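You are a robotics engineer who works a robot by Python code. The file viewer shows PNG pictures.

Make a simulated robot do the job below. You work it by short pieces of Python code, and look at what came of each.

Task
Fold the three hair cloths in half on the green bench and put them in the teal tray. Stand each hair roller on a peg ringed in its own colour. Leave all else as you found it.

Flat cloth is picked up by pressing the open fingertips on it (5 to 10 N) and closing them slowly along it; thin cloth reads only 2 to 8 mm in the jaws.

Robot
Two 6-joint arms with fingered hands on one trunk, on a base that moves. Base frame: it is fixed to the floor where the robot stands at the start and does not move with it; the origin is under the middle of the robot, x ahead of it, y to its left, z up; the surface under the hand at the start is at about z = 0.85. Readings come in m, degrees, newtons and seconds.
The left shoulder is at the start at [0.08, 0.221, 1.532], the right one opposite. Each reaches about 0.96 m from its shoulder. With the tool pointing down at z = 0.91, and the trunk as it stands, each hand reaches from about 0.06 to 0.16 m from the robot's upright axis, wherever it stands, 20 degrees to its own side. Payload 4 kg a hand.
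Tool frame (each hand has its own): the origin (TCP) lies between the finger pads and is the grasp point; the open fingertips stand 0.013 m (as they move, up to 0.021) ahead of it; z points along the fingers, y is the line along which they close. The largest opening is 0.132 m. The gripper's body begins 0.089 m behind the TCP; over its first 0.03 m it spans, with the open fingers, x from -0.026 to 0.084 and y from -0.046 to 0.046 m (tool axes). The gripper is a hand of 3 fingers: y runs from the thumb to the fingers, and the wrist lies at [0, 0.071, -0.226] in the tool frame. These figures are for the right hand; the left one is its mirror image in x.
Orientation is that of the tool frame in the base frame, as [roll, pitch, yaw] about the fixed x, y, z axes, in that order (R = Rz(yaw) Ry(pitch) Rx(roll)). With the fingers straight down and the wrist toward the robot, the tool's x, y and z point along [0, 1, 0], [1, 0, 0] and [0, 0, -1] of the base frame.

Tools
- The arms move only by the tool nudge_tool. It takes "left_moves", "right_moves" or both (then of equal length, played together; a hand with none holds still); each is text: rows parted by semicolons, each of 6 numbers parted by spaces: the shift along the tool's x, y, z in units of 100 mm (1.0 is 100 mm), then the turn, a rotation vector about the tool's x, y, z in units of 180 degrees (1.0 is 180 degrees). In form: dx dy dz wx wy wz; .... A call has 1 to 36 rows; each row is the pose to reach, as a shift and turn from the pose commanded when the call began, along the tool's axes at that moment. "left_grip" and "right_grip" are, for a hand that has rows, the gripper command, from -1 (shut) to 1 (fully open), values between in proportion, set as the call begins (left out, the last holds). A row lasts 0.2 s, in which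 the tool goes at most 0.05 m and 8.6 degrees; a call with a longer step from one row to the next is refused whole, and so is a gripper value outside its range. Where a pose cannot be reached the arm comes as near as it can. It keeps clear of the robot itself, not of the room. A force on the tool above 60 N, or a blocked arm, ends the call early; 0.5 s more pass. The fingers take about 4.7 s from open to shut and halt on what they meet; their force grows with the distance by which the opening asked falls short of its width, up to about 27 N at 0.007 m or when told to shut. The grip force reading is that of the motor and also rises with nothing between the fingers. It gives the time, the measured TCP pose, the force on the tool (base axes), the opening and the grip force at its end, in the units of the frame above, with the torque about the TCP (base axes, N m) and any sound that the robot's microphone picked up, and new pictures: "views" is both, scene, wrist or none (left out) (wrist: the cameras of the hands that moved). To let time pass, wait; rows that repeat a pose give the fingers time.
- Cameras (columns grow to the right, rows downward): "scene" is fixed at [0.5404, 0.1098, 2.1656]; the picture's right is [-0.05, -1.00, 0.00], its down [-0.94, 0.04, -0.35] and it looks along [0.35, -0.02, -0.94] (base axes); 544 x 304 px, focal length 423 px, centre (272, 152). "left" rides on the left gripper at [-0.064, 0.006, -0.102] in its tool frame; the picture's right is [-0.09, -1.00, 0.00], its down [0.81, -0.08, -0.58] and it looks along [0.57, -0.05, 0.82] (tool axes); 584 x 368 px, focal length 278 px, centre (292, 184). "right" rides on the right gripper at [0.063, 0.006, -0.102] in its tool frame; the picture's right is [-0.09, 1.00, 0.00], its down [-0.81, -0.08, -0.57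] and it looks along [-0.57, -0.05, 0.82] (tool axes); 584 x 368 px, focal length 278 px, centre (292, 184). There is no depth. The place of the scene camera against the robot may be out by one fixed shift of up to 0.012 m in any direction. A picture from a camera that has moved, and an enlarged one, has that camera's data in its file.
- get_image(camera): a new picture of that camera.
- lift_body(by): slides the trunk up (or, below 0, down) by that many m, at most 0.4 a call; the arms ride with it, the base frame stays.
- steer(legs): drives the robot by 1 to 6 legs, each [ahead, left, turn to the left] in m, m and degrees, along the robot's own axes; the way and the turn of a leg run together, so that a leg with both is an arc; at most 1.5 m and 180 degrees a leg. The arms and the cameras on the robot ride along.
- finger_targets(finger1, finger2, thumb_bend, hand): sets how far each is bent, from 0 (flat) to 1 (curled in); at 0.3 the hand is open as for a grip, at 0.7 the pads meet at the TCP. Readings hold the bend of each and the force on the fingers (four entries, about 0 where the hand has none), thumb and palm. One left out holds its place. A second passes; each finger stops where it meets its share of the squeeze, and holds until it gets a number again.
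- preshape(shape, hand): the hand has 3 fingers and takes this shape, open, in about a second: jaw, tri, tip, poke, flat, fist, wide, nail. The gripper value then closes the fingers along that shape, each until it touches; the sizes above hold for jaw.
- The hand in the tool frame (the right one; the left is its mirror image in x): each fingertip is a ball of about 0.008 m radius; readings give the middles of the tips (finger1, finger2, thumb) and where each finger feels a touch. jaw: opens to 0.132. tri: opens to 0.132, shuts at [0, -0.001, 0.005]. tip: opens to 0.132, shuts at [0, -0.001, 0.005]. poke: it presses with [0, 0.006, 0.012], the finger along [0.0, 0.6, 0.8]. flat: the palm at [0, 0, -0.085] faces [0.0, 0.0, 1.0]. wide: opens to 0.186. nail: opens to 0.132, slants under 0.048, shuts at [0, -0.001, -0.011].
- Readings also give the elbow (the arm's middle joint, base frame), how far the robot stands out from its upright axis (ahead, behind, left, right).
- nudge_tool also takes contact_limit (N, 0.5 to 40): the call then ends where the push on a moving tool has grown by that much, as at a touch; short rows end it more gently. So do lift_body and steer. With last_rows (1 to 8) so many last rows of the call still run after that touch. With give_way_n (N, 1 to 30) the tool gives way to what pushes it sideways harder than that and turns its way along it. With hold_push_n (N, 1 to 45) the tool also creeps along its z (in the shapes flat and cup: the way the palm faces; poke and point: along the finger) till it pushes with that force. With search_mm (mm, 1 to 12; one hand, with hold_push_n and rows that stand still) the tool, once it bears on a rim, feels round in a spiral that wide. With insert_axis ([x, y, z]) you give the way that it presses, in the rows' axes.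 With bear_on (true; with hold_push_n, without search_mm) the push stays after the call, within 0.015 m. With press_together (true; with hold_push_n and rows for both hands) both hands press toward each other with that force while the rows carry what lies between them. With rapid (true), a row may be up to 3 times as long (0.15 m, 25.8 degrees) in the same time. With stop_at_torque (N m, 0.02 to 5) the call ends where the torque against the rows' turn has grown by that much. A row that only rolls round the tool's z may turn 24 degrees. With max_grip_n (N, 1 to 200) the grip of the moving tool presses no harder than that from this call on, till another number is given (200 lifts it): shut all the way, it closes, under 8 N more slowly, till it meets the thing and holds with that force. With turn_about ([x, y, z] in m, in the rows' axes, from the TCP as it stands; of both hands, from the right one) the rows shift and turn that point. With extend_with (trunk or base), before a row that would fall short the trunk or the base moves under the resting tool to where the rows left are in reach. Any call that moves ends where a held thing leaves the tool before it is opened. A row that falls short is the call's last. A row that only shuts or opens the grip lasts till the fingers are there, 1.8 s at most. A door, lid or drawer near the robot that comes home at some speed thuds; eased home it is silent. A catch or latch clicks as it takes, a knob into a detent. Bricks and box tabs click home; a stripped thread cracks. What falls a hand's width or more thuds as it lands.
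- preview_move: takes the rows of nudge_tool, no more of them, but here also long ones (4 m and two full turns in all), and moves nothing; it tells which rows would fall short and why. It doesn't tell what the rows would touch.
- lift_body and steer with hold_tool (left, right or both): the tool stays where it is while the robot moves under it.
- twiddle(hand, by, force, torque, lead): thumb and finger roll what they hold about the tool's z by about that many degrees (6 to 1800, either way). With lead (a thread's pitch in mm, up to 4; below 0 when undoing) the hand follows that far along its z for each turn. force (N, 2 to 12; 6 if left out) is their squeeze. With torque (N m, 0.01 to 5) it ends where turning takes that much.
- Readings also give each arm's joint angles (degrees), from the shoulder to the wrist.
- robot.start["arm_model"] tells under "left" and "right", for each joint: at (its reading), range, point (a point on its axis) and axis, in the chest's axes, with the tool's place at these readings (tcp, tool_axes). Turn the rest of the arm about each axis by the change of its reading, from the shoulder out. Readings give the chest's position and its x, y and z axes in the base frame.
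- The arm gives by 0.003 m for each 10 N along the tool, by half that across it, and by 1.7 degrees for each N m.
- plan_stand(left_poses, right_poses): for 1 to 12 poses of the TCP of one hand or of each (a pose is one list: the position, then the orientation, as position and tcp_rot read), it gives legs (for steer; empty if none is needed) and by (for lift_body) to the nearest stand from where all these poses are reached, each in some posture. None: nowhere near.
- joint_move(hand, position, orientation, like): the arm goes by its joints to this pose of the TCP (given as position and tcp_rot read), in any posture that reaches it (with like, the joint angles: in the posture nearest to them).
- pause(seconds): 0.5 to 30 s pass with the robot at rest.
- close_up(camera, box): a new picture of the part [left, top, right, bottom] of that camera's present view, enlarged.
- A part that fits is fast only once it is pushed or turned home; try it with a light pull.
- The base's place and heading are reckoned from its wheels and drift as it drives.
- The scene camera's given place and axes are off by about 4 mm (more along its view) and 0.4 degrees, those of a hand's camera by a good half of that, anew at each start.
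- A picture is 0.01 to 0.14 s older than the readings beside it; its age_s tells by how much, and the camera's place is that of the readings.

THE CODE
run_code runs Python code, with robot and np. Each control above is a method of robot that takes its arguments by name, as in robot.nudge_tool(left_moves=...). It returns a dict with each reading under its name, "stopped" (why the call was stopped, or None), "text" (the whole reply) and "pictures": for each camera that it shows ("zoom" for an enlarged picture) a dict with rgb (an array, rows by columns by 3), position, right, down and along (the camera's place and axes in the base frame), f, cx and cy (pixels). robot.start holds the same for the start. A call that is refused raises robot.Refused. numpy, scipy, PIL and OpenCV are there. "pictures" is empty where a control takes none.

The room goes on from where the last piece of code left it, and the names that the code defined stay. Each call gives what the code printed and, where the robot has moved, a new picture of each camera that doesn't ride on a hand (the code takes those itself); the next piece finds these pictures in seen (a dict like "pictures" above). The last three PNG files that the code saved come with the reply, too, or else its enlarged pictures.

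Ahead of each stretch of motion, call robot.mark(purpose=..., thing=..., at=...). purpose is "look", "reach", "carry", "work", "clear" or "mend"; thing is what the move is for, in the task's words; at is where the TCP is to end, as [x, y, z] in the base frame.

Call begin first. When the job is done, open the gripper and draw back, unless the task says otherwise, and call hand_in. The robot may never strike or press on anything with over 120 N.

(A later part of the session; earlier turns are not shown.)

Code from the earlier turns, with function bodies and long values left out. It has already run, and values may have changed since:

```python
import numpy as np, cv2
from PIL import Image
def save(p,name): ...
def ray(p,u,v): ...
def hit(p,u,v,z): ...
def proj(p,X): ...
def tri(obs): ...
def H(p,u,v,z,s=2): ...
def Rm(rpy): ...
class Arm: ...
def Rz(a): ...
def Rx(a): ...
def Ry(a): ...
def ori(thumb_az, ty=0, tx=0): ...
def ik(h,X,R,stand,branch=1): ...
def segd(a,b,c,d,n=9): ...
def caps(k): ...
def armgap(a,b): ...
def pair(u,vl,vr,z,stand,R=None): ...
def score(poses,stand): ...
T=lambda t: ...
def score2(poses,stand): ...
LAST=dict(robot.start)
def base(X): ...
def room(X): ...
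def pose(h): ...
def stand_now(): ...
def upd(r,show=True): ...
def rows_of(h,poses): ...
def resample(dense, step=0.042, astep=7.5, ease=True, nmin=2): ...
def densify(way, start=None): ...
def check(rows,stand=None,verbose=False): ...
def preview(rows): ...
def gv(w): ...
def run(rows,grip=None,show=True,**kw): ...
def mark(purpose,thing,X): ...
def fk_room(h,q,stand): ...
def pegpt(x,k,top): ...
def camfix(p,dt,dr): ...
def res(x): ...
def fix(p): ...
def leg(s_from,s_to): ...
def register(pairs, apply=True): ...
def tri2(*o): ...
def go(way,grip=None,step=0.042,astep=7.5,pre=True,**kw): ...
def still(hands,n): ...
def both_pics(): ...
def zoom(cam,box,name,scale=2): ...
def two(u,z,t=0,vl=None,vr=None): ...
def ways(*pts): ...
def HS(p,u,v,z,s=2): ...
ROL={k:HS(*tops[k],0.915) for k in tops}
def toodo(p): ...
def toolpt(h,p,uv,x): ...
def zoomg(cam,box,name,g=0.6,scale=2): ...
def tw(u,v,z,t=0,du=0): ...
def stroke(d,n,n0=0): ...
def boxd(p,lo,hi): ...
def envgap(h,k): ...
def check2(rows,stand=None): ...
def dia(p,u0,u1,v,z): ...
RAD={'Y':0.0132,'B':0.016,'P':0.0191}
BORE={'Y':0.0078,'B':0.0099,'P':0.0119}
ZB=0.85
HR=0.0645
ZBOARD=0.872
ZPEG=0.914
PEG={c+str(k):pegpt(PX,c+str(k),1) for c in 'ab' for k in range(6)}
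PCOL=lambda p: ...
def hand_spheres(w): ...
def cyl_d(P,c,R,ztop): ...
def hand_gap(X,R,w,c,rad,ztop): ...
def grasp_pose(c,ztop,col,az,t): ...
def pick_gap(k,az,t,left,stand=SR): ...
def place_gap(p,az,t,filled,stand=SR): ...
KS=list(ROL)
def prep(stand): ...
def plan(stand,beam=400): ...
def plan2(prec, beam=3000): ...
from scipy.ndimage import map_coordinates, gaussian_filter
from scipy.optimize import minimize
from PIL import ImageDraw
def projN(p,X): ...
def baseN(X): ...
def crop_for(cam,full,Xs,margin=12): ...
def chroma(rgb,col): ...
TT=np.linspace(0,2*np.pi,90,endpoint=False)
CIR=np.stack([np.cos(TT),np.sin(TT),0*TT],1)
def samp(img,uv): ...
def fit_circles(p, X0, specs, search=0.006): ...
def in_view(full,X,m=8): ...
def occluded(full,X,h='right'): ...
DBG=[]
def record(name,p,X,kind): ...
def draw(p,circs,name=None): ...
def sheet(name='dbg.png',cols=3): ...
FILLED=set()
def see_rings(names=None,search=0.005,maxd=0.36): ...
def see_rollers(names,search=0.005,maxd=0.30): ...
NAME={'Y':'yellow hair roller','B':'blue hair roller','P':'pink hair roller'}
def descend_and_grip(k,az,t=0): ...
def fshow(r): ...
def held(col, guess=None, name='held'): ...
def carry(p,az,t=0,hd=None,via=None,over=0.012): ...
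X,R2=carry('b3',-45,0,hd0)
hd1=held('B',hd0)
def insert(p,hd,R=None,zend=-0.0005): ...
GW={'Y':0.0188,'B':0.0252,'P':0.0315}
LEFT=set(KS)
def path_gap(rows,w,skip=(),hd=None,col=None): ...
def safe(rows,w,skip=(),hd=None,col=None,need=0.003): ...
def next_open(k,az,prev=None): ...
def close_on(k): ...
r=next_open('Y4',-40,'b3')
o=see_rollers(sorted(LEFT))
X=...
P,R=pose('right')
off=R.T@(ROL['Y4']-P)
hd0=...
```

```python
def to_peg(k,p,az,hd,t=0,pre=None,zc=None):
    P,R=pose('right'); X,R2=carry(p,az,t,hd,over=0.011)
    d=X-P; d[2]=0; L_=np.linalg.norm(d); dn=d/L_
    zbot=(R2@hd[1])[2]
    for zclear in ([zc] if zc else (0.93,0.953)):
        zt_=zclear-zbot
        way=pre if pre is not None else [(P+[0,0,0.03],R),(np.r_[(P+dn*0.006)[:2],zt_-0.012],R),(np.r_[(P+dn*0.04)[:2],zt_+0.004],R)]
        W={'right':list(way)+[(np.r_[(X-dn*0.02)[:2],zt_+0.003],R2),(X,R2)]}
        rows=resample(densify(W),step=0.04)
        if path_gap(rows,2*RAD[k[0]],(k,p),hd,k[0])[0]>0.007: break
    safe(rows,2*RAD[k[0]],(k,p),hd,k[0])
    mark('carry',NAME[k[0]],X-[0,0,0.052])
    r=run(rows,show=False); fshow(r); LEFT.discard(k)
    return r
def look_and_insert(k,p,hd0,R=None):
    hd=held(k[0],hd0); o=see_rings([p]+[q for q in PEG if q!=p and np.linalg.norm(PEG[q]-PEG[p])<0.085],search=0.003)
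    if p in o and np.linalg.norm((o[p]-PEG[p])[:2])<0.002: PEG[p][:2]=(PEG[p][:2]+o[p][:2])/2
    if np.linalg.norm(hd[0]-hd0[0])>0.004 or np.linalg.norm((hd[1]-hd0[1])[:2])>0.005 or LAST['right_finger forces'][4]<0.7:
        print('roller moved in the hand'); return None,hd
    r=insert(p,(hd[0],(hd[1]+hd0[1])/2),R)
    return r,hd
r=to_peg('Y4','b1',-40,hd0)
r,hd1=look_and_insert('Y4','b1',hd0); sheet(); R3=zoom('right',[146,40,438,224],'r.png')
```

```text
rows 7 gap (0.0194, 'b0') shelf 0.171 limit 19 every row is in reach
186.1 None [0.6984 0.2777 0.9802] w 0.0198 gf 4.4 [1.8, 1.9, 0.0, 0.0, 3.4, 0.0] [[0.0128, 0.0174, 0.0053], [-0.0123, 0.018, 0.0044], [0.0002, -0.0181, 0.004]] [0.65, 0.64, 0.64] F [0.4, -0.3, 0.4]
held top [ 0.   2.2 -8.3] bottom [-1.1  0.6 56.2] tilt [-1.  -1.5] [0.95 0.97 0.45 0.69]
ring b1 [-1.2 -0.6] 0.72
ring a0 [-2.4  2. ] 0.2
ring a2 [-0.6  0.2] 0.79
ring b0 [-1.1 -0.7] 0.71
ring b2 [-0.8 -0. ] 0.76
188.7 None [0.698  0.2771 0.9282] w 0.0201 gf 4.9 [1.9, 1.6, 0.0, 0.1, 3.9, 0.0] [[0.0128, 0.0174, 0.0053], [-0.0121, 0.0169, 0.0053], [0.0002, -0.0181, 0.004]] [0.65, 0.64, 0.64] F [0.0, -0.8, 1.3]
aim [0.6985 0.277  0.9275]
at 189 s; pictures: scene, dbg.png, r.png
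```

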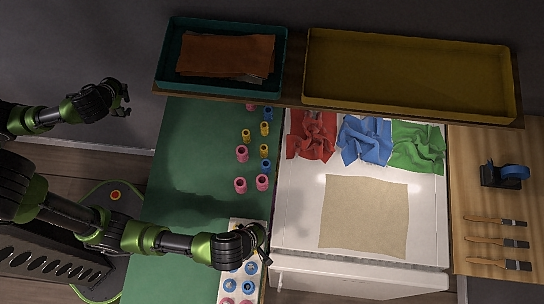

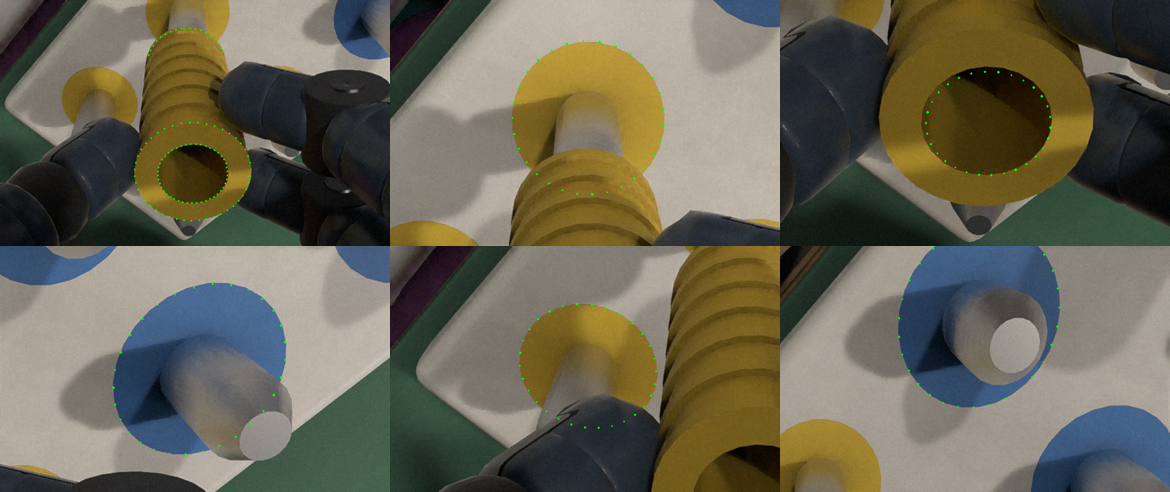

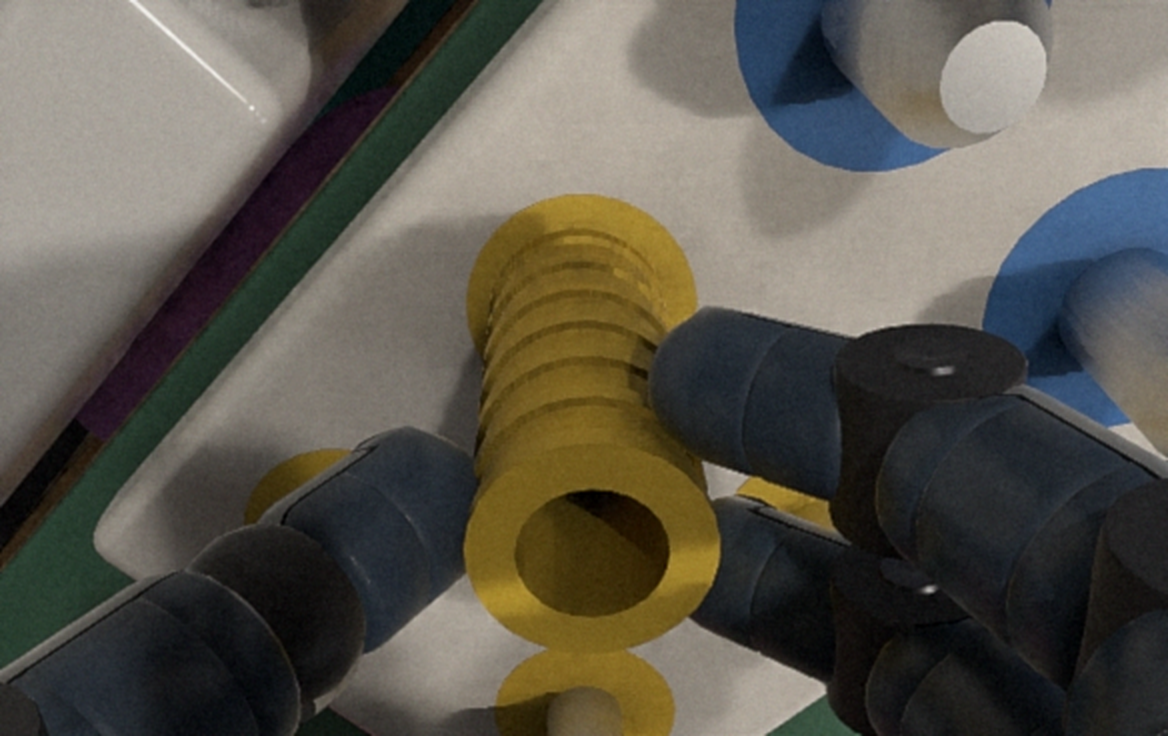

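```python
def fetch(k,az,prev):
    FILLED.add(prev)
    next_open(k,az,prev)
    o=see_rollers(sorted(LEFT),search=0.004,maxd=0.24)
    P,R=pose('right')
    if k not in o: print('roller not seen'); return None
    off=R.T@(o[k]-P); print('offset',off)
    for j,X in o.items():
        if j==k or np.linalg.norm(X-ROL[j])<0.002: ROL[j]=X if j==k else (X+ROL[j])/2
    if abs(off[0])>0.0025 or abs(off[1]-0.0015)>0.004: print('off centre'); return None
    if not close_on(k): print('grip doubtful'); return None
    return held(k[0])
def cycle(k,az,p,az2,prev):
    global hd0,hd1
    hd0=fetch(k,az,prev)
    if hd0 is None: return False
    to_peg(k,p,az2,hd0)
    r,hd1=look_and_insert(k,p,hd0)
    return r is not None and not r['stopped']
ok=cycle('P1',-40,'b4',-45,'b1'); print(ok); sheet(); R3=zoom('right',[146,40,438,224],'r.png')
```

```text
rows 13 gap (0.0103, 'b2') shelf 0.034 limit 6 every row is in reach
192.8 None [0.9962 0.3529 0.9072] w 0.0504 gf 0.0 [0.0, 0.0, 0.0, 0.0, 0.1, 0.0] [[0.0126, 0.0333, 0.0047], [-0.0112, 0.0326, 0.0055], [0.0002, -0.0339, 0.0036]] [0.55, 0.55, 0.55] F [0.1, -0.7, 0.9]
roller P1 [ 0.3 -0.2] 0.88
roller Y1 [ 1.2 -0.5] 0.65
roller Y2 [0.7 0.4] 0.77
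roller Y3 [0.4 0.4] 0.92
offset [ 0.0009  0.0012 -0.0073]
194.4 None [0.996  0.3528 0.9071] w 0.0324 gf 3.8 [1.9, 2.9, 0.0, 0.0, 4.8, 0.0] [[0.0123, 0.0238, 0.0051], [-0.0121, 0.0242, 0.0047], [0.0007, -0.0241, 0.0029]] [0.61, 0.6, 0.6] F [-0.4, -0.7, 0.5]
held top [ 0.6  2.3 -7.8] bottom [-0.7  0.9 56.6] tilt [-1.2 -1.2] [0.98 0.97 0.75 0.97]
  rows 16 gap (0.0121, 'b3') shelf 0.015 limit 5 every row is in reach
198.2 None [0.5283 0.2746 0.982 ] w 0.0306 gf 1.6 [0.9, 1.7, 0.0, 0.0, 2.6, 0.0] [[0.0123, 0.0238, 0.0051], [-0.0114, 0.0237, 0.0058], [-0.0002, -0.0243, 0.0036]] [0.6, 0.6, 0.61] F [0.8, -0.2, 0.4]
held top [ 1.1  2.1 -7. ] bottom [-1.   1.2 57.4] tilt [-1.9 -0.8] [0.93 0.95 0.71 0.26]
ring b4 [0.2 0. ] 0.54
ring a3 [ 3.3 -2.3] 0.04
ring a5 [0.5 0.6] 0.7
ring b5 [0.4 0.3] 0.64
200.9 None [0.5308 0.2771 0.929 ] w 0.0318 gf 4.2 [0.7, 1.4, 0.0, 0.0, 2.4, 0.0] [[0.0117, 0.0253, 0.005], [-0.0124, 0.0245, 0.0053], [-0.0002, -0.0243, 0.0036]] [0.6, 0.6, 0.61] F [0.1, 0.2, 1.5]
aim [0.5304 0.2771 0.9287]
True
at 201 s; pictures: scene, dbg.png, r.png
```

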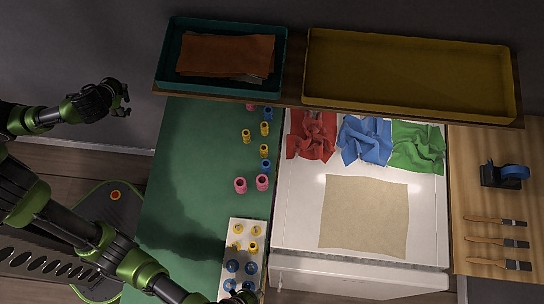

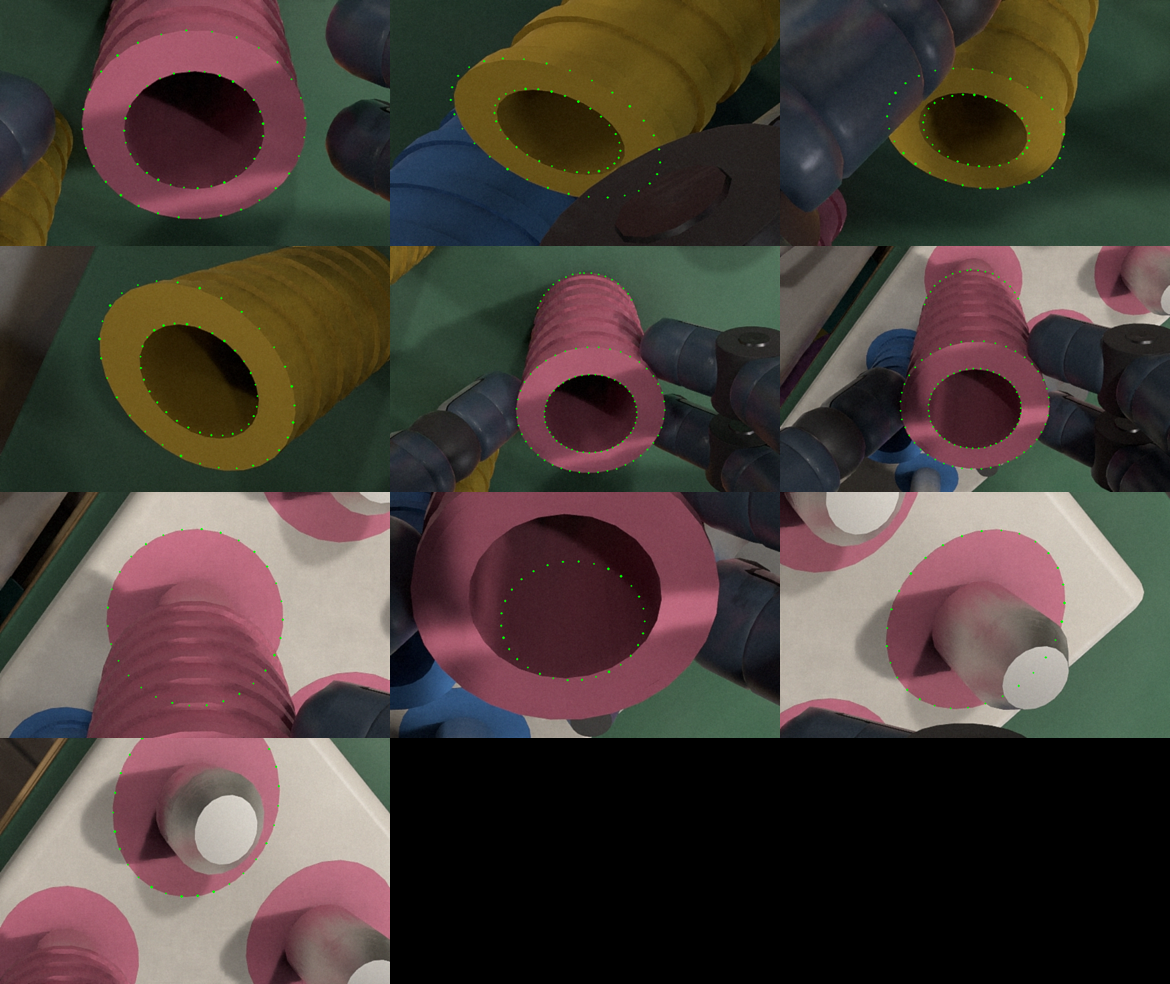

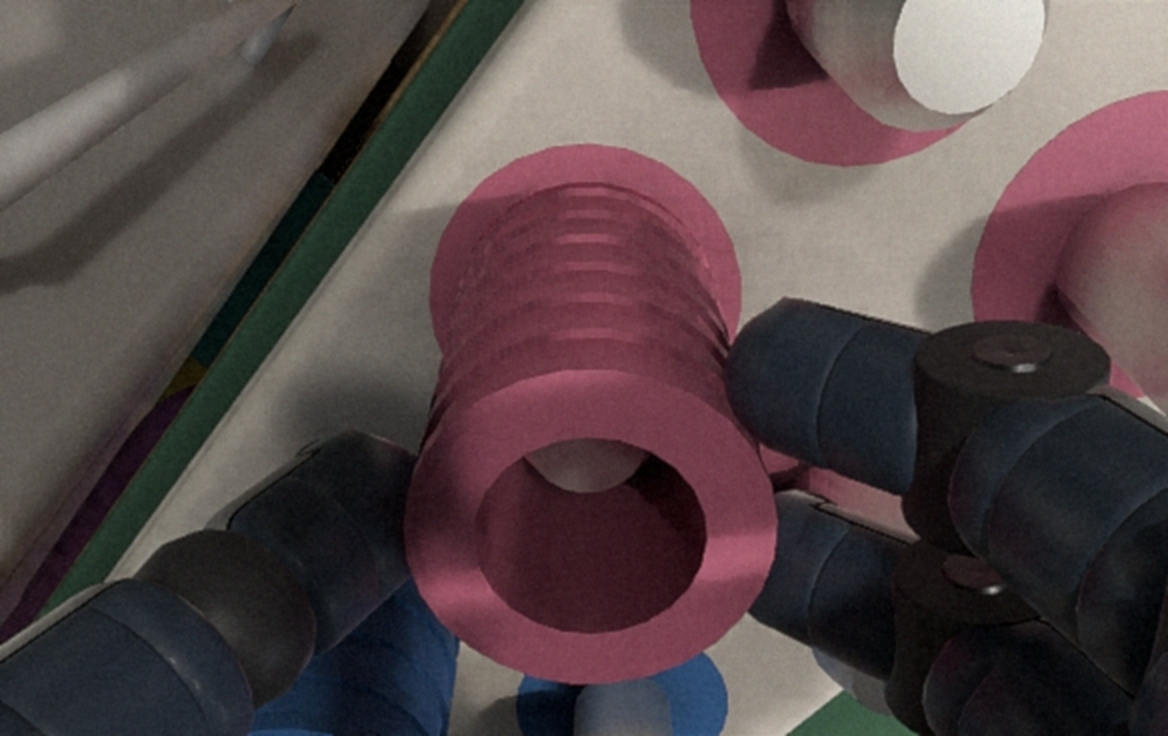

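```python
ok=cycle('P3',-40,'b5',-45,'b4'); print(ok); DBG.clear(); R3=zoom('right',[146,40,438,224],'r1.png',1)
if ok:
    ok=cycle('P2',-48,'a4',-45,'b5'); print(ok); sheet(); R3=zoom('right',[0,0,584,368],'r.png')
```

```text
rows 15 gap (0.0107, 'a4') shelf 0.130 limit 15 every row is in reach
205.3 None [0.889  0.3434 0.9082] w 0.0501 gf 0.0 [0.0, 0.0, 0.1, 0.0, 0.0, 0.0] [[0.0129, 0.0335, 0.0052], [-0.0122, 0.033, 0.0054], [0.0003, -0.0345, 0.0036]] [0.55, 0.55, 0.55] F [0.3, 0.7, 0.2]
roller B2 [0.2 0.9] 0.71
roller P2 [0.4 0.5] 0.86
roller P3 [-0.  -0.5] 0.85
roller Y3 [-0.4 -0.3] 0.55
offset [ 0.0013  0.0013 -0.0063]
206.7 None [0.8888 0.3433 0.9082] w 0.0333 gf 8.9 [4.5, 4.8, 0.1, 0.0, 8.9, 0.0] [[0.0121, 0.0239, 0.0047], [-0.0125, 0.0233, 0.005], [0.0001, -0.0232, 0.0031]] [0.6, 0.61, 0.6] F [0.3, 0.7, 0.3]
held top [ 1.2  2.4 -7.1] bottom [ 0.   0.5 57.3] tilt [-1.  -1.7] [0.98 0.97 0.85 0.97]
  rows 15 gap (0.0103, 'b4') shelf 0.111 limit 8 every row is in reach
210.4 None [0.4722 0.2753 0.9803] w 0.0327 gf 4.5 [2.3, 1.9, 0.1, 0.0, 3.8, 0.1] [[0.0121, 0.0239, 0.0047], [-0.0125, 0.0233, 0.005], [0.0001, -0.0254, 0.0044]] [0.6, 0.61, 0.6] F [0.4, -0.1, 0.5]
held top [ 2.2  1.8 -7.8] bottom [ 2.2  1.2 56.7] tilt [-0.  -0.6] [0.84 0.74 0.58 0.09]
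ring b5 [0.9 0.5] 0.54
ring a4 [ 1.9 -3.4] 0.05
213.1 None [0.4747 0.2783 0.9297] w 0.033 gf 5.2 [2.7, 1.6, 0.0, 0.0, 4.5, 0.0] [[0.0121, 0.0239, 0.0047], [-0.0125, 0.0233, 0.005], [0.0001, -0.0254, 0.0044]] [0.61, 0.61, 0.6] F [-1.4, -1.0, 3.8]
aim [0.475  0.2784 0.9284]
True
  rows 16 gap (0.0099, 'a5') shelf 0.114 limit 11 every row is in reach
217.7 None [0.9057 0.277  0.906 ] w 0.0504 gf 0.0 [0.1, 0.1, 0.0, 0.0, 0.0, 0.0] [[0.0117, 0.0329, 0.0051], [-0.0112, 0.0323, 0.0051], [-0.0004, -0.0345, 0.0044]] [0.55, 0.55, 0.55] F [-0.2, -0.1, 0.5]
roller B2 [ 0.2 -0.4] 0.75
roller P2 [ 0.3 -0.8] 0.88
roller Y3 [0.1 0.3] 0.46
offset [ 0.0015  0.0005 -0.0085]
219.1 None [0.9056 0.2771 0.906 ] w 0.0315 gf 5.9 [4.6, 4.0, 0.0, 0.0, 8.6, 0.0] [[0.013, 0.0239, 0.0056], [-0.012, 0.0243, 0.0044], [0.0005, -0.0221, 0.0026]] [0.6, 0.61, 0.61] F [0.1, -0.2, 0.9]
held top [ 1.2  3.5 -9.4] bottom [ 0.6  0.2 55. ] tilt [-0.5 -2.9] [0.97 0.98 0.71 0.97]
  rows 14 gap (0.0124, 'B2') shelf 0.097 limit 7 every row is in reach
222.4 None [0.5294 0.3357 0.9825] w 0.0309 gf 0.8 [0.6, 0.4, 0.1, 0.1, 0.8, 0.0] [[0.0114, 0.0247, 0.0052], [-0.0123, 0.0249, 0.0059], [0.0001, -0.0242, 0.0066]] [0.59, 0.6, 0.61] F [-0.2, 0.3, 0.4]
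held top [ 1.   2.8 -8.4] bottom [ 1.6  1.4 56.1] tilt [ 0.5 -1.2] [0.83 0.98 0.8  0.42]
ring a4 [ 0.3 -0.1] 0.55
ring a3 [ 0.5 -0.4] 0.42
ring a5 [0.5 0.2] 0.58
225.0 None [0.5314 0.3331 0.9277] w 0.0309 gf 0.2 [0.7, 0.3, 0.0, 0.1, 1.0, 0.1] [[0.0119, 0.0252, 0.0054], [-0.0118, 0.0254, 0.0052], [0.0001, -0.0242, 0.0066]] [0.6, 0.6, 0.61] F [-0.6, -0.5, 1.8]
aim [0.5312 0.3335 0.9273]
True
at 225 s; pictures: scene, r1.png, dbg.png, r.png
```

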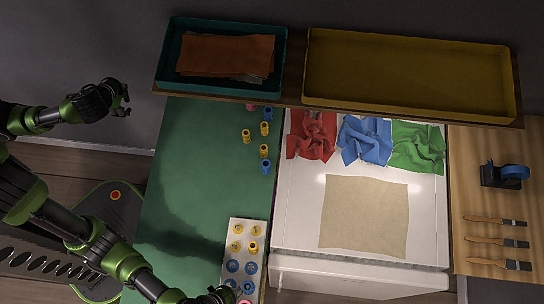

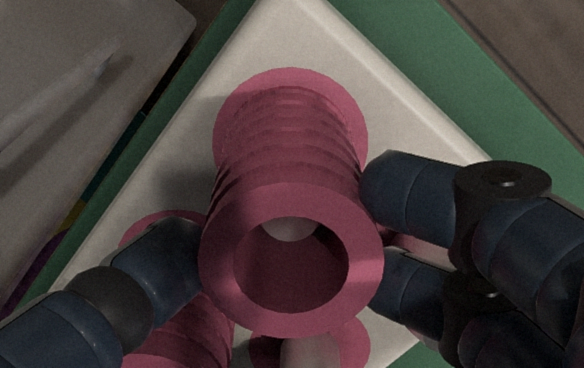

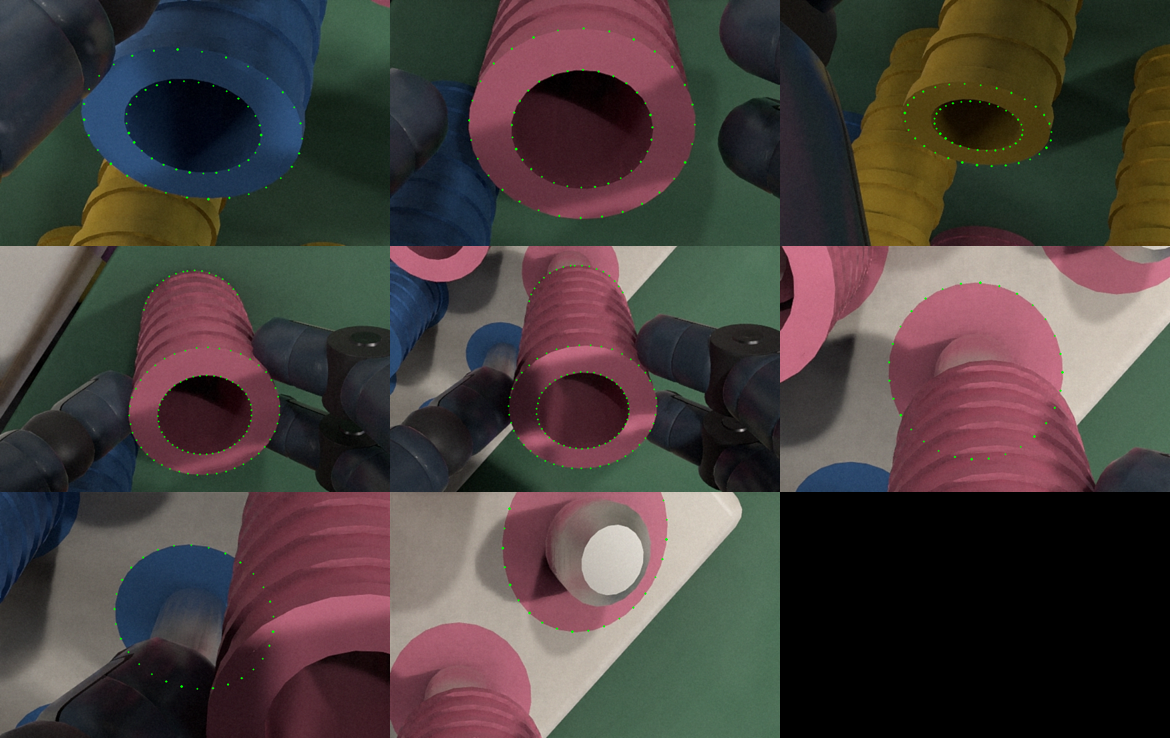

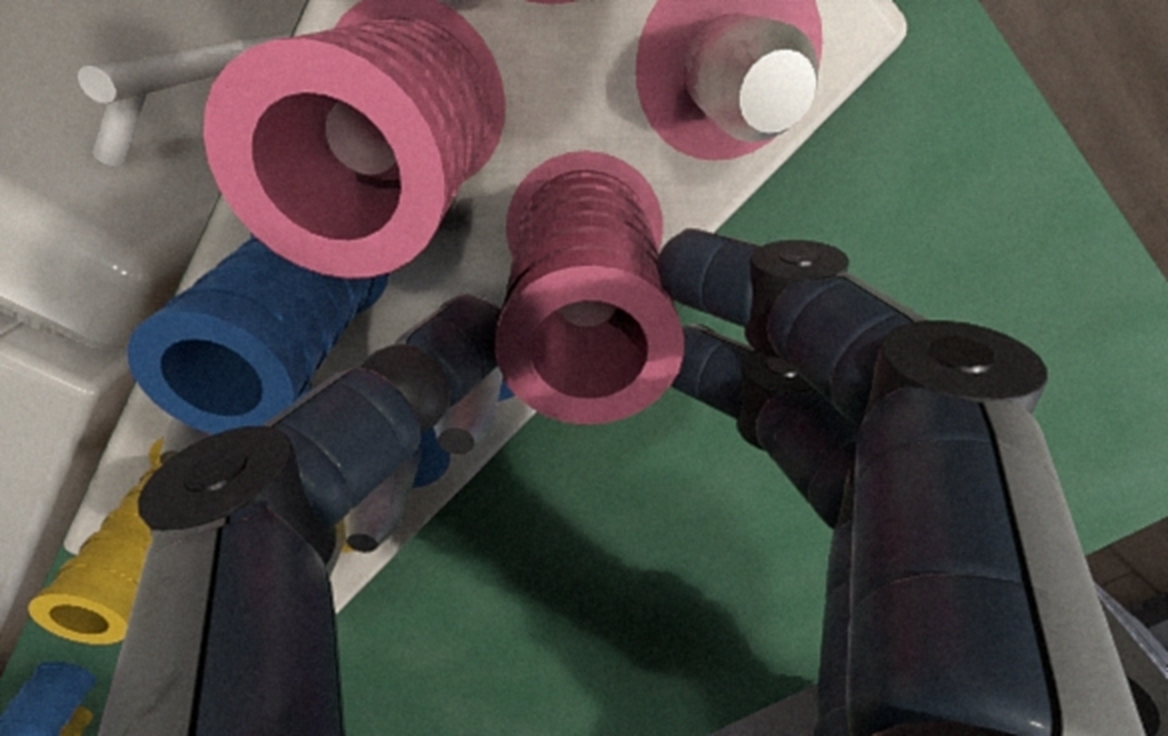

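```python
GW.update(Y=0.0181,B=0.0244,P=0.0304)
ok=cycle('B2',-40,'b2',-60,'a4'); print(ok); DBG.clear(); R3=zoom('right',[146,40,438,224],'r1.png',1)
if ok:
    hd0=fetch('Y3',-38,'b2')
    R4=zoom('right',[0,120,330,328],'r2.png')
    if hd0 is not None:
        to_peg('Y3','b0',-55,hd0); r,hd1=look_and_insert('Y3','b0',hd0)
    R3=zoom('right',[0,0,584,368],'r.png'); DBG.clear()
```

```text
rows 17 gap (0.0131, 'b4') shelf 0.065 limit 12 every row is in reach
229.8 None [0.9602 0.2704 0.9087] w 0.0438 gf 0.0 [0.1, 0.1, 0.0, 0.0, 0.1, 0.0] [[0.0119, 0.0297, 0.0055], [-0.0125, 0.0298, 0.0067], [-0.0003, -0.0309, 0.0038]] [0.56, 0.56, 0.57] F [0.4, 0.6, 0.1]
roller B2 [ 0.4 -0.8] 0.77
roller Y2 [ 0.3 -0.9] 0.85
roller Y3 [ 0.  -0.5] 0.79
offset [ 0.0004  0.0011 -0.0058]
231.4 None [0.9601 0.271  0.9085] w 0.0258 gf 8.3 [4.3, 4.2, 0.0, 0.0, 8.2, 0.0] [[0.0123, 0.0202, 0.0058], [-0.0126, 0.0193, 0.0048], [0.0003, -0.0211, 0.0033]] [0.63, 0.63, 0.62] F [0.6, -0.4, 0.6]
held top [ 1.4  2.  -7.5] bottom [-0.5  0.1 56.9] tilt [-1.6 -1.6] [0.98 0.92 0.48 0.91]
  rows 12 gap (0.0152, 'b1') shelf 0.048 limit 13 every row is in reach
234.5 None [0.641  0.2775 0.9811] w 0.0249 gf 5.2 [3.5, 2.8, 0.0, 0.0, 5.8, 0.0] [[0.0123, 0.0191, 0.006], [-0.0126, 0.0193, 0.0048], [0.0001, -0.0216, 0.0044]] [0.63, 0.63, 0.62] F [0.2, 0.1, 1.2]
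held top [ 1.1  1.5 -6.5] bottom [ 0.3  1.1 58. ] tilt [-0.7 -0.4] [0.9  0.98 0.79 0.56]
ring b2 [-0.8 -0.5] 0.66
ring a3 [-0.5  0.2] 0.8
237.2 None [0.6422 0.2775 0.93  ] w 0.0249 gf 4.2 [1.4, 1.3, 0.0, 0.0, 2.3, 0.0] [[0.0118, 0.02, 0.0046], [-0.0126, 0.0193, 0.0048], [0.0004, -0.0217, 0.0042]] [0.63, 0.63, 0.62] F [-0.8, -0.3, 2.5]
aim [0.6425 0.2773 0.9293]
True
  rows 15 gap (0.0119, 'a2') shelf 0.019 limit 11 every row is in reach
241.3 None [1.0133 0.2823 0.9063] w 0.039 gf 0.0 [0.0, 0.1, 0.0, 0.0, 0.1, 0.0] [[0.0121, 0.0272, 0.0049], [-0.0119, 0.0269, 0.0056], [0.0004, -0.0295, 0.0031]] [0.58, 0.59, 0.58] F [-0.3, 0.5, 0.1]
roller Y1 [ 0.8 -0.7] 0.59
roller Y2 [ 0.6 -0.3] 0.64
roller Y3 [ 0.9 -0.4] 0.78
offset [-0.0008  0.0019 -0.0082]
242.7 None [1.013  0.2822 0.9062] w 0.0207 gf 8.2 [3.8, 5.2, 0.1, 0.0, 8.3, 0.1] [[0.0117, 0.0161, 0.004], [-0.0119, 0.0191, 0.0045], [0.0003, -0.016, 0.0033]] [0.65, 0.64, 0.64] F [-0.3, 0.5, 0.3]
held top [-2.1  3.8 -8.1] bottom [-3.3  0.4 56.3] tilt [-1.1 -3. ] [0.97 0.91 0.19 0.94]
  rows 10 gap (0.0317, 'b1') shelf 0.008 limit 10 every row is in reach
245.3 None [0.752  0.2758 0.9814] w 0.0198 gf 4.2 [1.5, 2.6, 0.0, 0.0, 3.6, 0.0] [[0.012, 0.0178, 0.0041], [-0.0119, 0.0191, 0.0045], [-0.0003, -0.0162, 0.0052]] [0.65, 0.64, 0.64] F [0.1, -0.4, 0.0]
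held top [-0.9  2.9 -8.4] bottom [-1.   2.1 56.1] tilt [-0.1 -0.7] [0.97 0.97 0.86 0.62]
ring b0 [-2.  -0.9] 0.69
ring a1 [-1.6 -0.2] 0.8
248.1 None [0.7542 0.2762 0.9282] w 0.0186 gf 2.4 [1.0, 2.1, 0.0, 0.1, 2.9, 0.0] [[0.012, 0.0164, 0.0047], [-0.0128, 0.0181, 0.0064], [0.0001, -0.0182, 0.0045]] [0.65, 0.64, 0.64] F [0.0, 0.6, 2.4]
aim [0.7549 0.2759 0.9276]
at 248 s; pictures: scene, r1.png, r2.png, r.png
```

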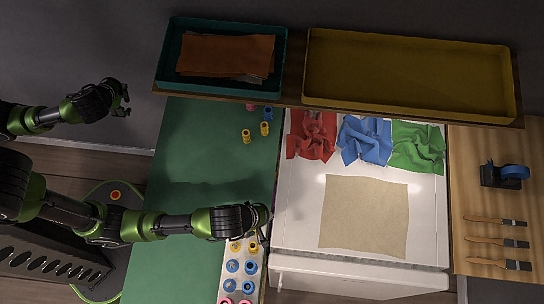

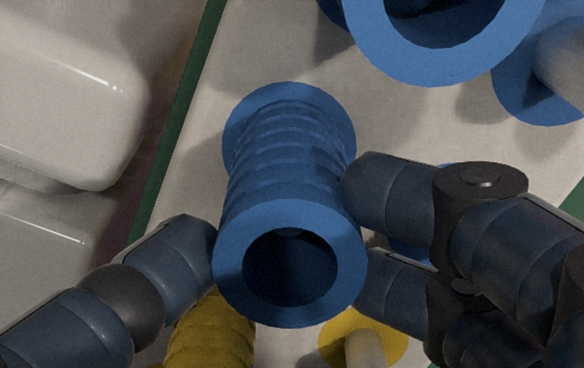

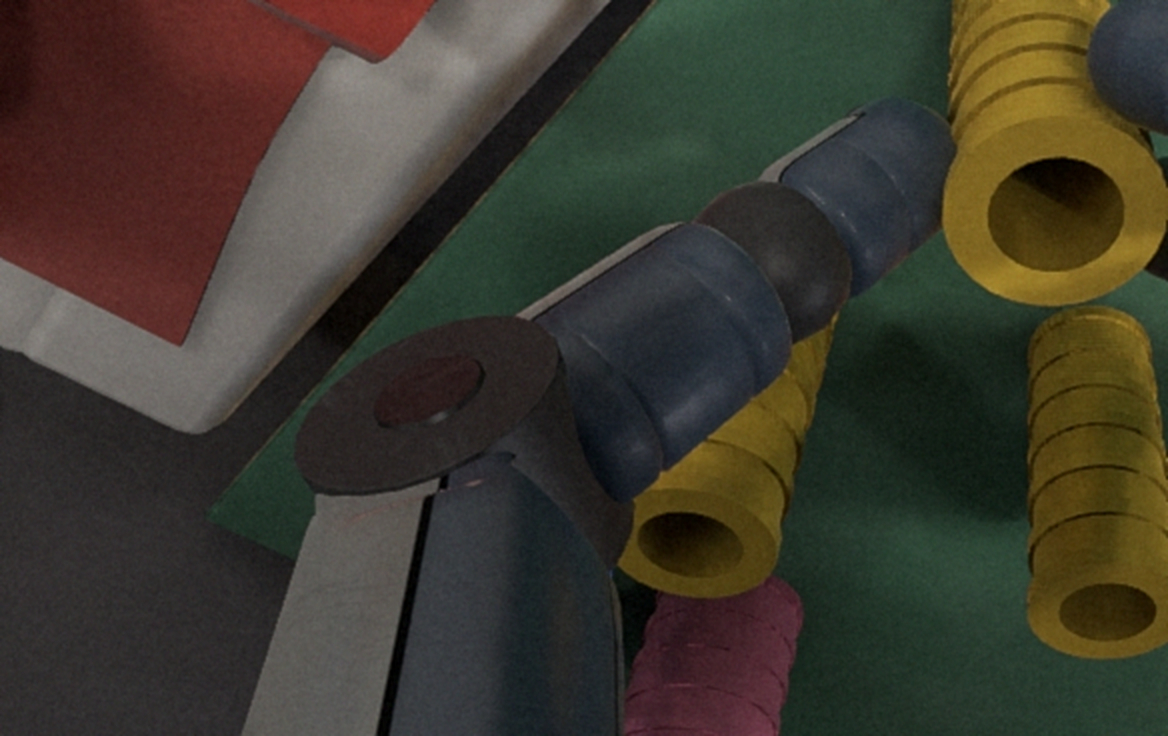

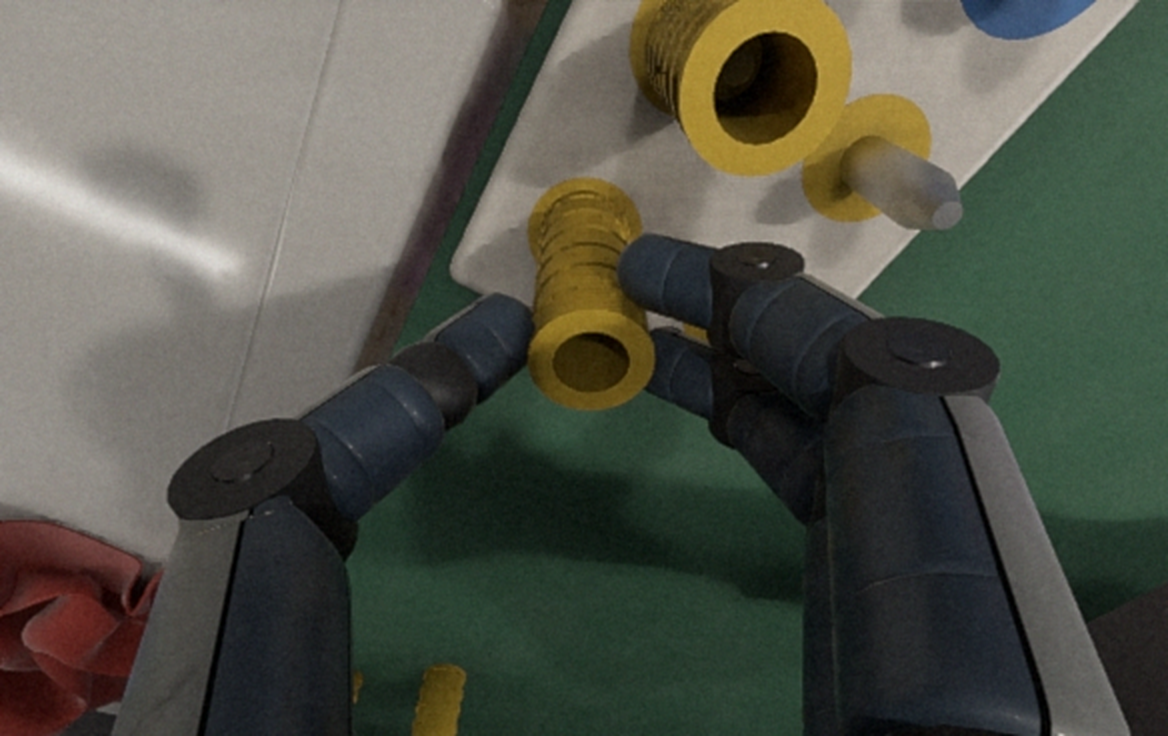

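```python
def under_rows(k,az,t,prev,tin=26,stop_back=None,side=0.0):
    P,R0=pose('right'); X,R=grasp_pose(ROL[k],ZB+HR,k[0],az,t); w=2*RAD[k[0]]+0.015
    th=np.array([np.cos(np.radians(az)),np.sin(np.radians(az)),0]); Rin=ori(az,0,tin)
    over=np.r_[X[:2],0.9235]
    far=over-th*0.11+[0,side,0.012]
    d=far-P; d[2]=0; dn=d/np.linalg.norm(d)
    way=[(P+[0,0,0.025],R0),(np.r_[(P+dn*0.03)[:2],0.975],R0)]
    if np.linalg.norm(d)>0.17: way.append((np.r_[(P+dn*max(0.1,np.linalg.norm(d)-0.12))[:2],0.972],ori(az-3,0,tin*0.6)))
    way.append((far,Rin))
    if stop_back: way.append((over-th*stop_back,Rin))
    else: way+=[(over-th*0.012,Rin),(X+[0,0,0.012],ori(az,0,(t+tin)/2)),(X,R)]
    rows=resample(densify({'right':way}),step=0.036,astep=6); rows={'right':[pose('right')]*2+rows['right']}
    return rows,w,X
def tgap(rows,w,k):
    S=hand_spheres(w); return min((cyl_d(S[:,:3]@R.T+P,ROL[k],RAD[k[0]],ZB+HR)-S[:,3]).min() for P,R in rows['right'])
FILLED.add('b0')
rows,w,X=under_rows('Y2',-35,9,'b0',tin=22)
print('target gap',tgap(rows,w,'Y2')); safe(rows,w,skip=('Y2','b0'))
for P,R in rows['right'][-7:]: k_=ik('right',P,R,stand_now()); print(P,k_['W'],round(envgap('right',k_),3),k_['q'].round())
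```

```text
target gap 0.007360931621118439
  rows 18 gap (0.0121, 'b1') shelf 0.020 limit 9 every row is in reach
[0.9694 0.4108 0.9351] [0.8468 0.4972 1.1176] 0.109 [ 20. -11. 121.  26. -53. 152.]
[0.9994 0.3966 0.9308] [0.8767 0.483  1.1134] 0.092 [ 17.  -7. 116.  23. -51. 156.]
[1.0251 0.3749 0.9279] [0.9024 0.4612 1.1105] 0.077 [ 16.  -2. 111.  21. -50. 157.]
[1.0487 0.3538 0.923 ] [0.9276 0.439  1.1072] 0.062 [ 15.   3. 105.  20. -49. 158.]
[1.0573 0.3478 0.9171] [0.9515 0.4222 1.1149] 0.037 [ 13.   7. 101.  17. -55. 161.]
[1.0573 0.3478 0.9096] [0.9646 0.4131 1.1169] 0.025 [ 13.   9.  98.  14. -58. 162.]
[1.0573 0.3478 0.9047] [0.9714 0.4083 1.1164] 0.02 [ 13.  10.  97.  13. -60. 163.]
at 248 s; pictures: scene
```

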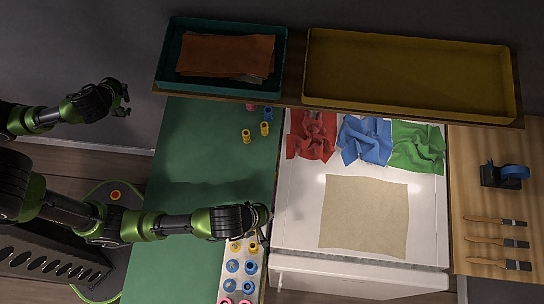

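```python
def grip_under(k):
    o=see_rollers(sorted(LEFT),search=0.005,maxd=0.26)
    P,R=pose('right')
    if k not in o: print('roller not seen'); return None
    for j,X in o.items():
        if j==k or j in ('P0','B0'): ROL[j]=X
    top=R.T@(ROL[k]-P); bot=R.T@(ROL[k]-[0,0,HR]-P); mid=top+(bot-top)*(0.005-top[2])/(bot[2]-top[2]); print('axis at tips',mid)
    if abs(mid[0])>0.0022 or abs(mid[1]-0.0015)>0.004: print('off centre'); return None
    if not close_on(k): print('grip doubtful'); return None
    return held(k[0],(top,(bot+np.r_[top[:2],bot[2]])/2))
mark('reach',NAME['Y'],X)
r=run(rows,grip={'right':w},show=False); fshow(r)
hd0=grip_under('Y2'); sheet(); R3=zoom('right',[0,0,584,368],'r.png')
```

```text
252.9 None [1.0581 0.3487 0.9048] w 0.0399 gf 0.0 [0.1, 0.1, 0.1, 0.0, 0.0, 0.0] [[0.0121, 0.028, 0.0051], [-0.0122, 0.0277, 0.0058], [-0.0001, -0.0293, 0.0036]] [0.58, 0.58, 0.58] F [0.5, 0.6, 0.7]
roller B0 [ 0. -1.] 0.66
roller B1 [ 1.4 -0.4] 0.72
roller Y1 [0.3 0.5] 0.81
roller Y2 [0.3 0.3] 0.86
axis at tips [0.0008 0.0016 0.005 ]
254.3 None [1.0579 0.3487 0.9046] w 0.0228 gf 16.6 [6.4, 7.8, 0.0, 0.0, 13.4, 0.1] [[0.0122, 0.0168, 0.0039], [-0.0127, 0.0184, 0.0044], [0.0002, -0.0166, 0.0027]] [0.65, 0.64, 0.64] F [0.3, 0.6, 0.7]
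held top [ -1.1   3.  -11.3] bottom [ 0.3  4.8 53.2] tilt [1.3 1.6] [0.97 0.96 0.17 0.94]
at 254 s; pictures: scene, dbg.png, r.png
```

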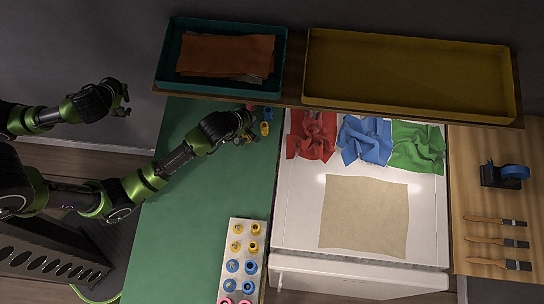

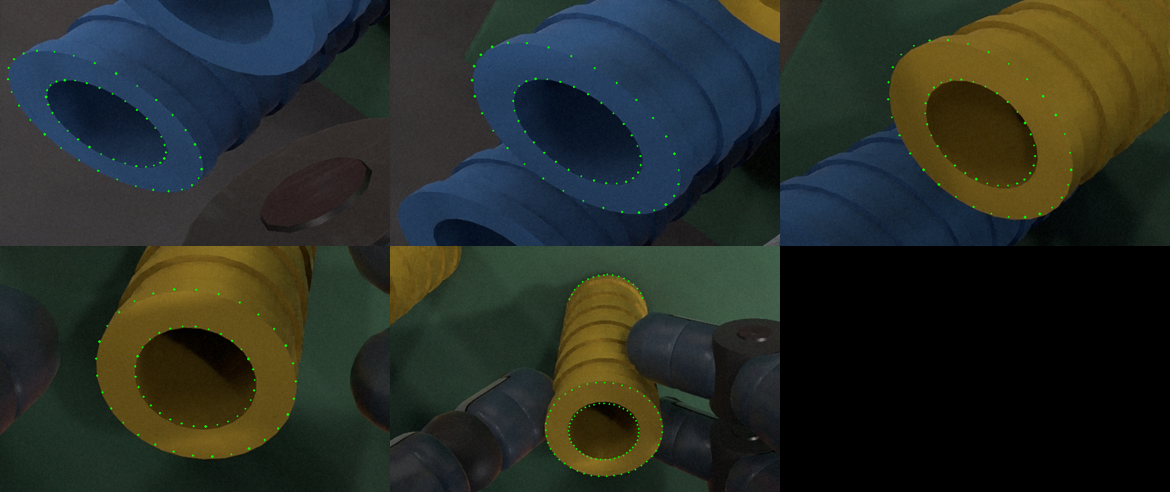

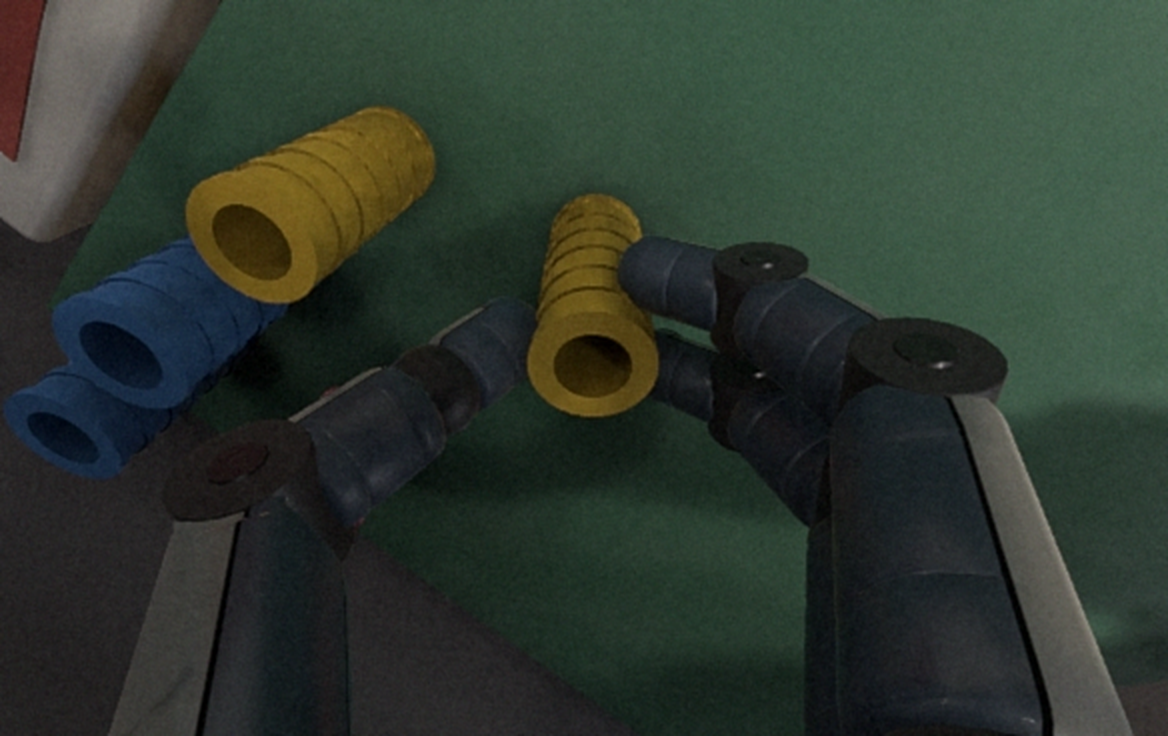

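```python
def out_way(az,t,back):
    P,R=pose('right'); th=np.array([np.cos(np.radians(az)),np.sin(np.radians(az)),0])
    way=[(P+[0,0,0.008]-th*0.004,ori(az,0,t+2))]
    if back>0.07: way.append((P+[0,0,0.013]-th*(back-0.03),ori(az,0,t+2)))
    Q=P+[0,0,0.025]-th*back; way.append((Q,ori(az,0,t)))
    way.append((np.array([min(Q[0]-0.08,0.93),Q[1]+0.008,0.975]),ori(az-4,0,t*0.45)))
    return way
def look_and_insert2(k,p,hd0,az):
    g=(hd0[0],np.array([hd0[1][0],(hd0[1][1]+hd0[0][1])/2,hd0[1][2]]))
    hd=held(k[0],g); o=see_rings([p]+[q for q in PEG if q!=p and np.linalg.norm(PEG[q]-PEG[p])<0.06],search=0.003)
    if p in o and np.linalg.norm((o[p]-PEG[p])[:2])<0.002: PEG[p][:2]=(PEG[p][:2]+o[p][:2])/2
    return hd
r=to_peg('Y2','a0',-45,(hd0[0],np.array([0,0.002,hd0[1][2]])),t=0,pre=out_way(-35,9,0.06),zc=0.932)
hd1=look_and_insert2('Y2','a0',hd0,-45); sheet(); R3=zoom('right',[146,20,438,204],'r.png')
```

```text
rows 11 gap (0.0261, 'Y1') shelf 0.026 limit 9 every row is in reach
257.0 None [0.755  0.3324 0.9782] w 0.0219 gf 15.0 [5.0, 6.9, 0.0, 0.0, 11.0, 0.0] [[0.0119, 0.0167, 0.004], [-0.012, 0.0173, 0.0051], [0.0002, -0.0176, 0.0026]] [0.65, 0.65, 0.64] F [-0.5, -0.1, 0.4]
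held top [  0.3   2.  -11.7] bottom [ 0.7  5.5 52.7] tilt [0.4 3.1] [0.98 0.97 0.49 0.66]
ring a0 [-1.5 -1. ] 0.68
ring a1 [-1.3 -0.5] 0.75
at 257 s; pictures: scene, dbg.png, r.png
```

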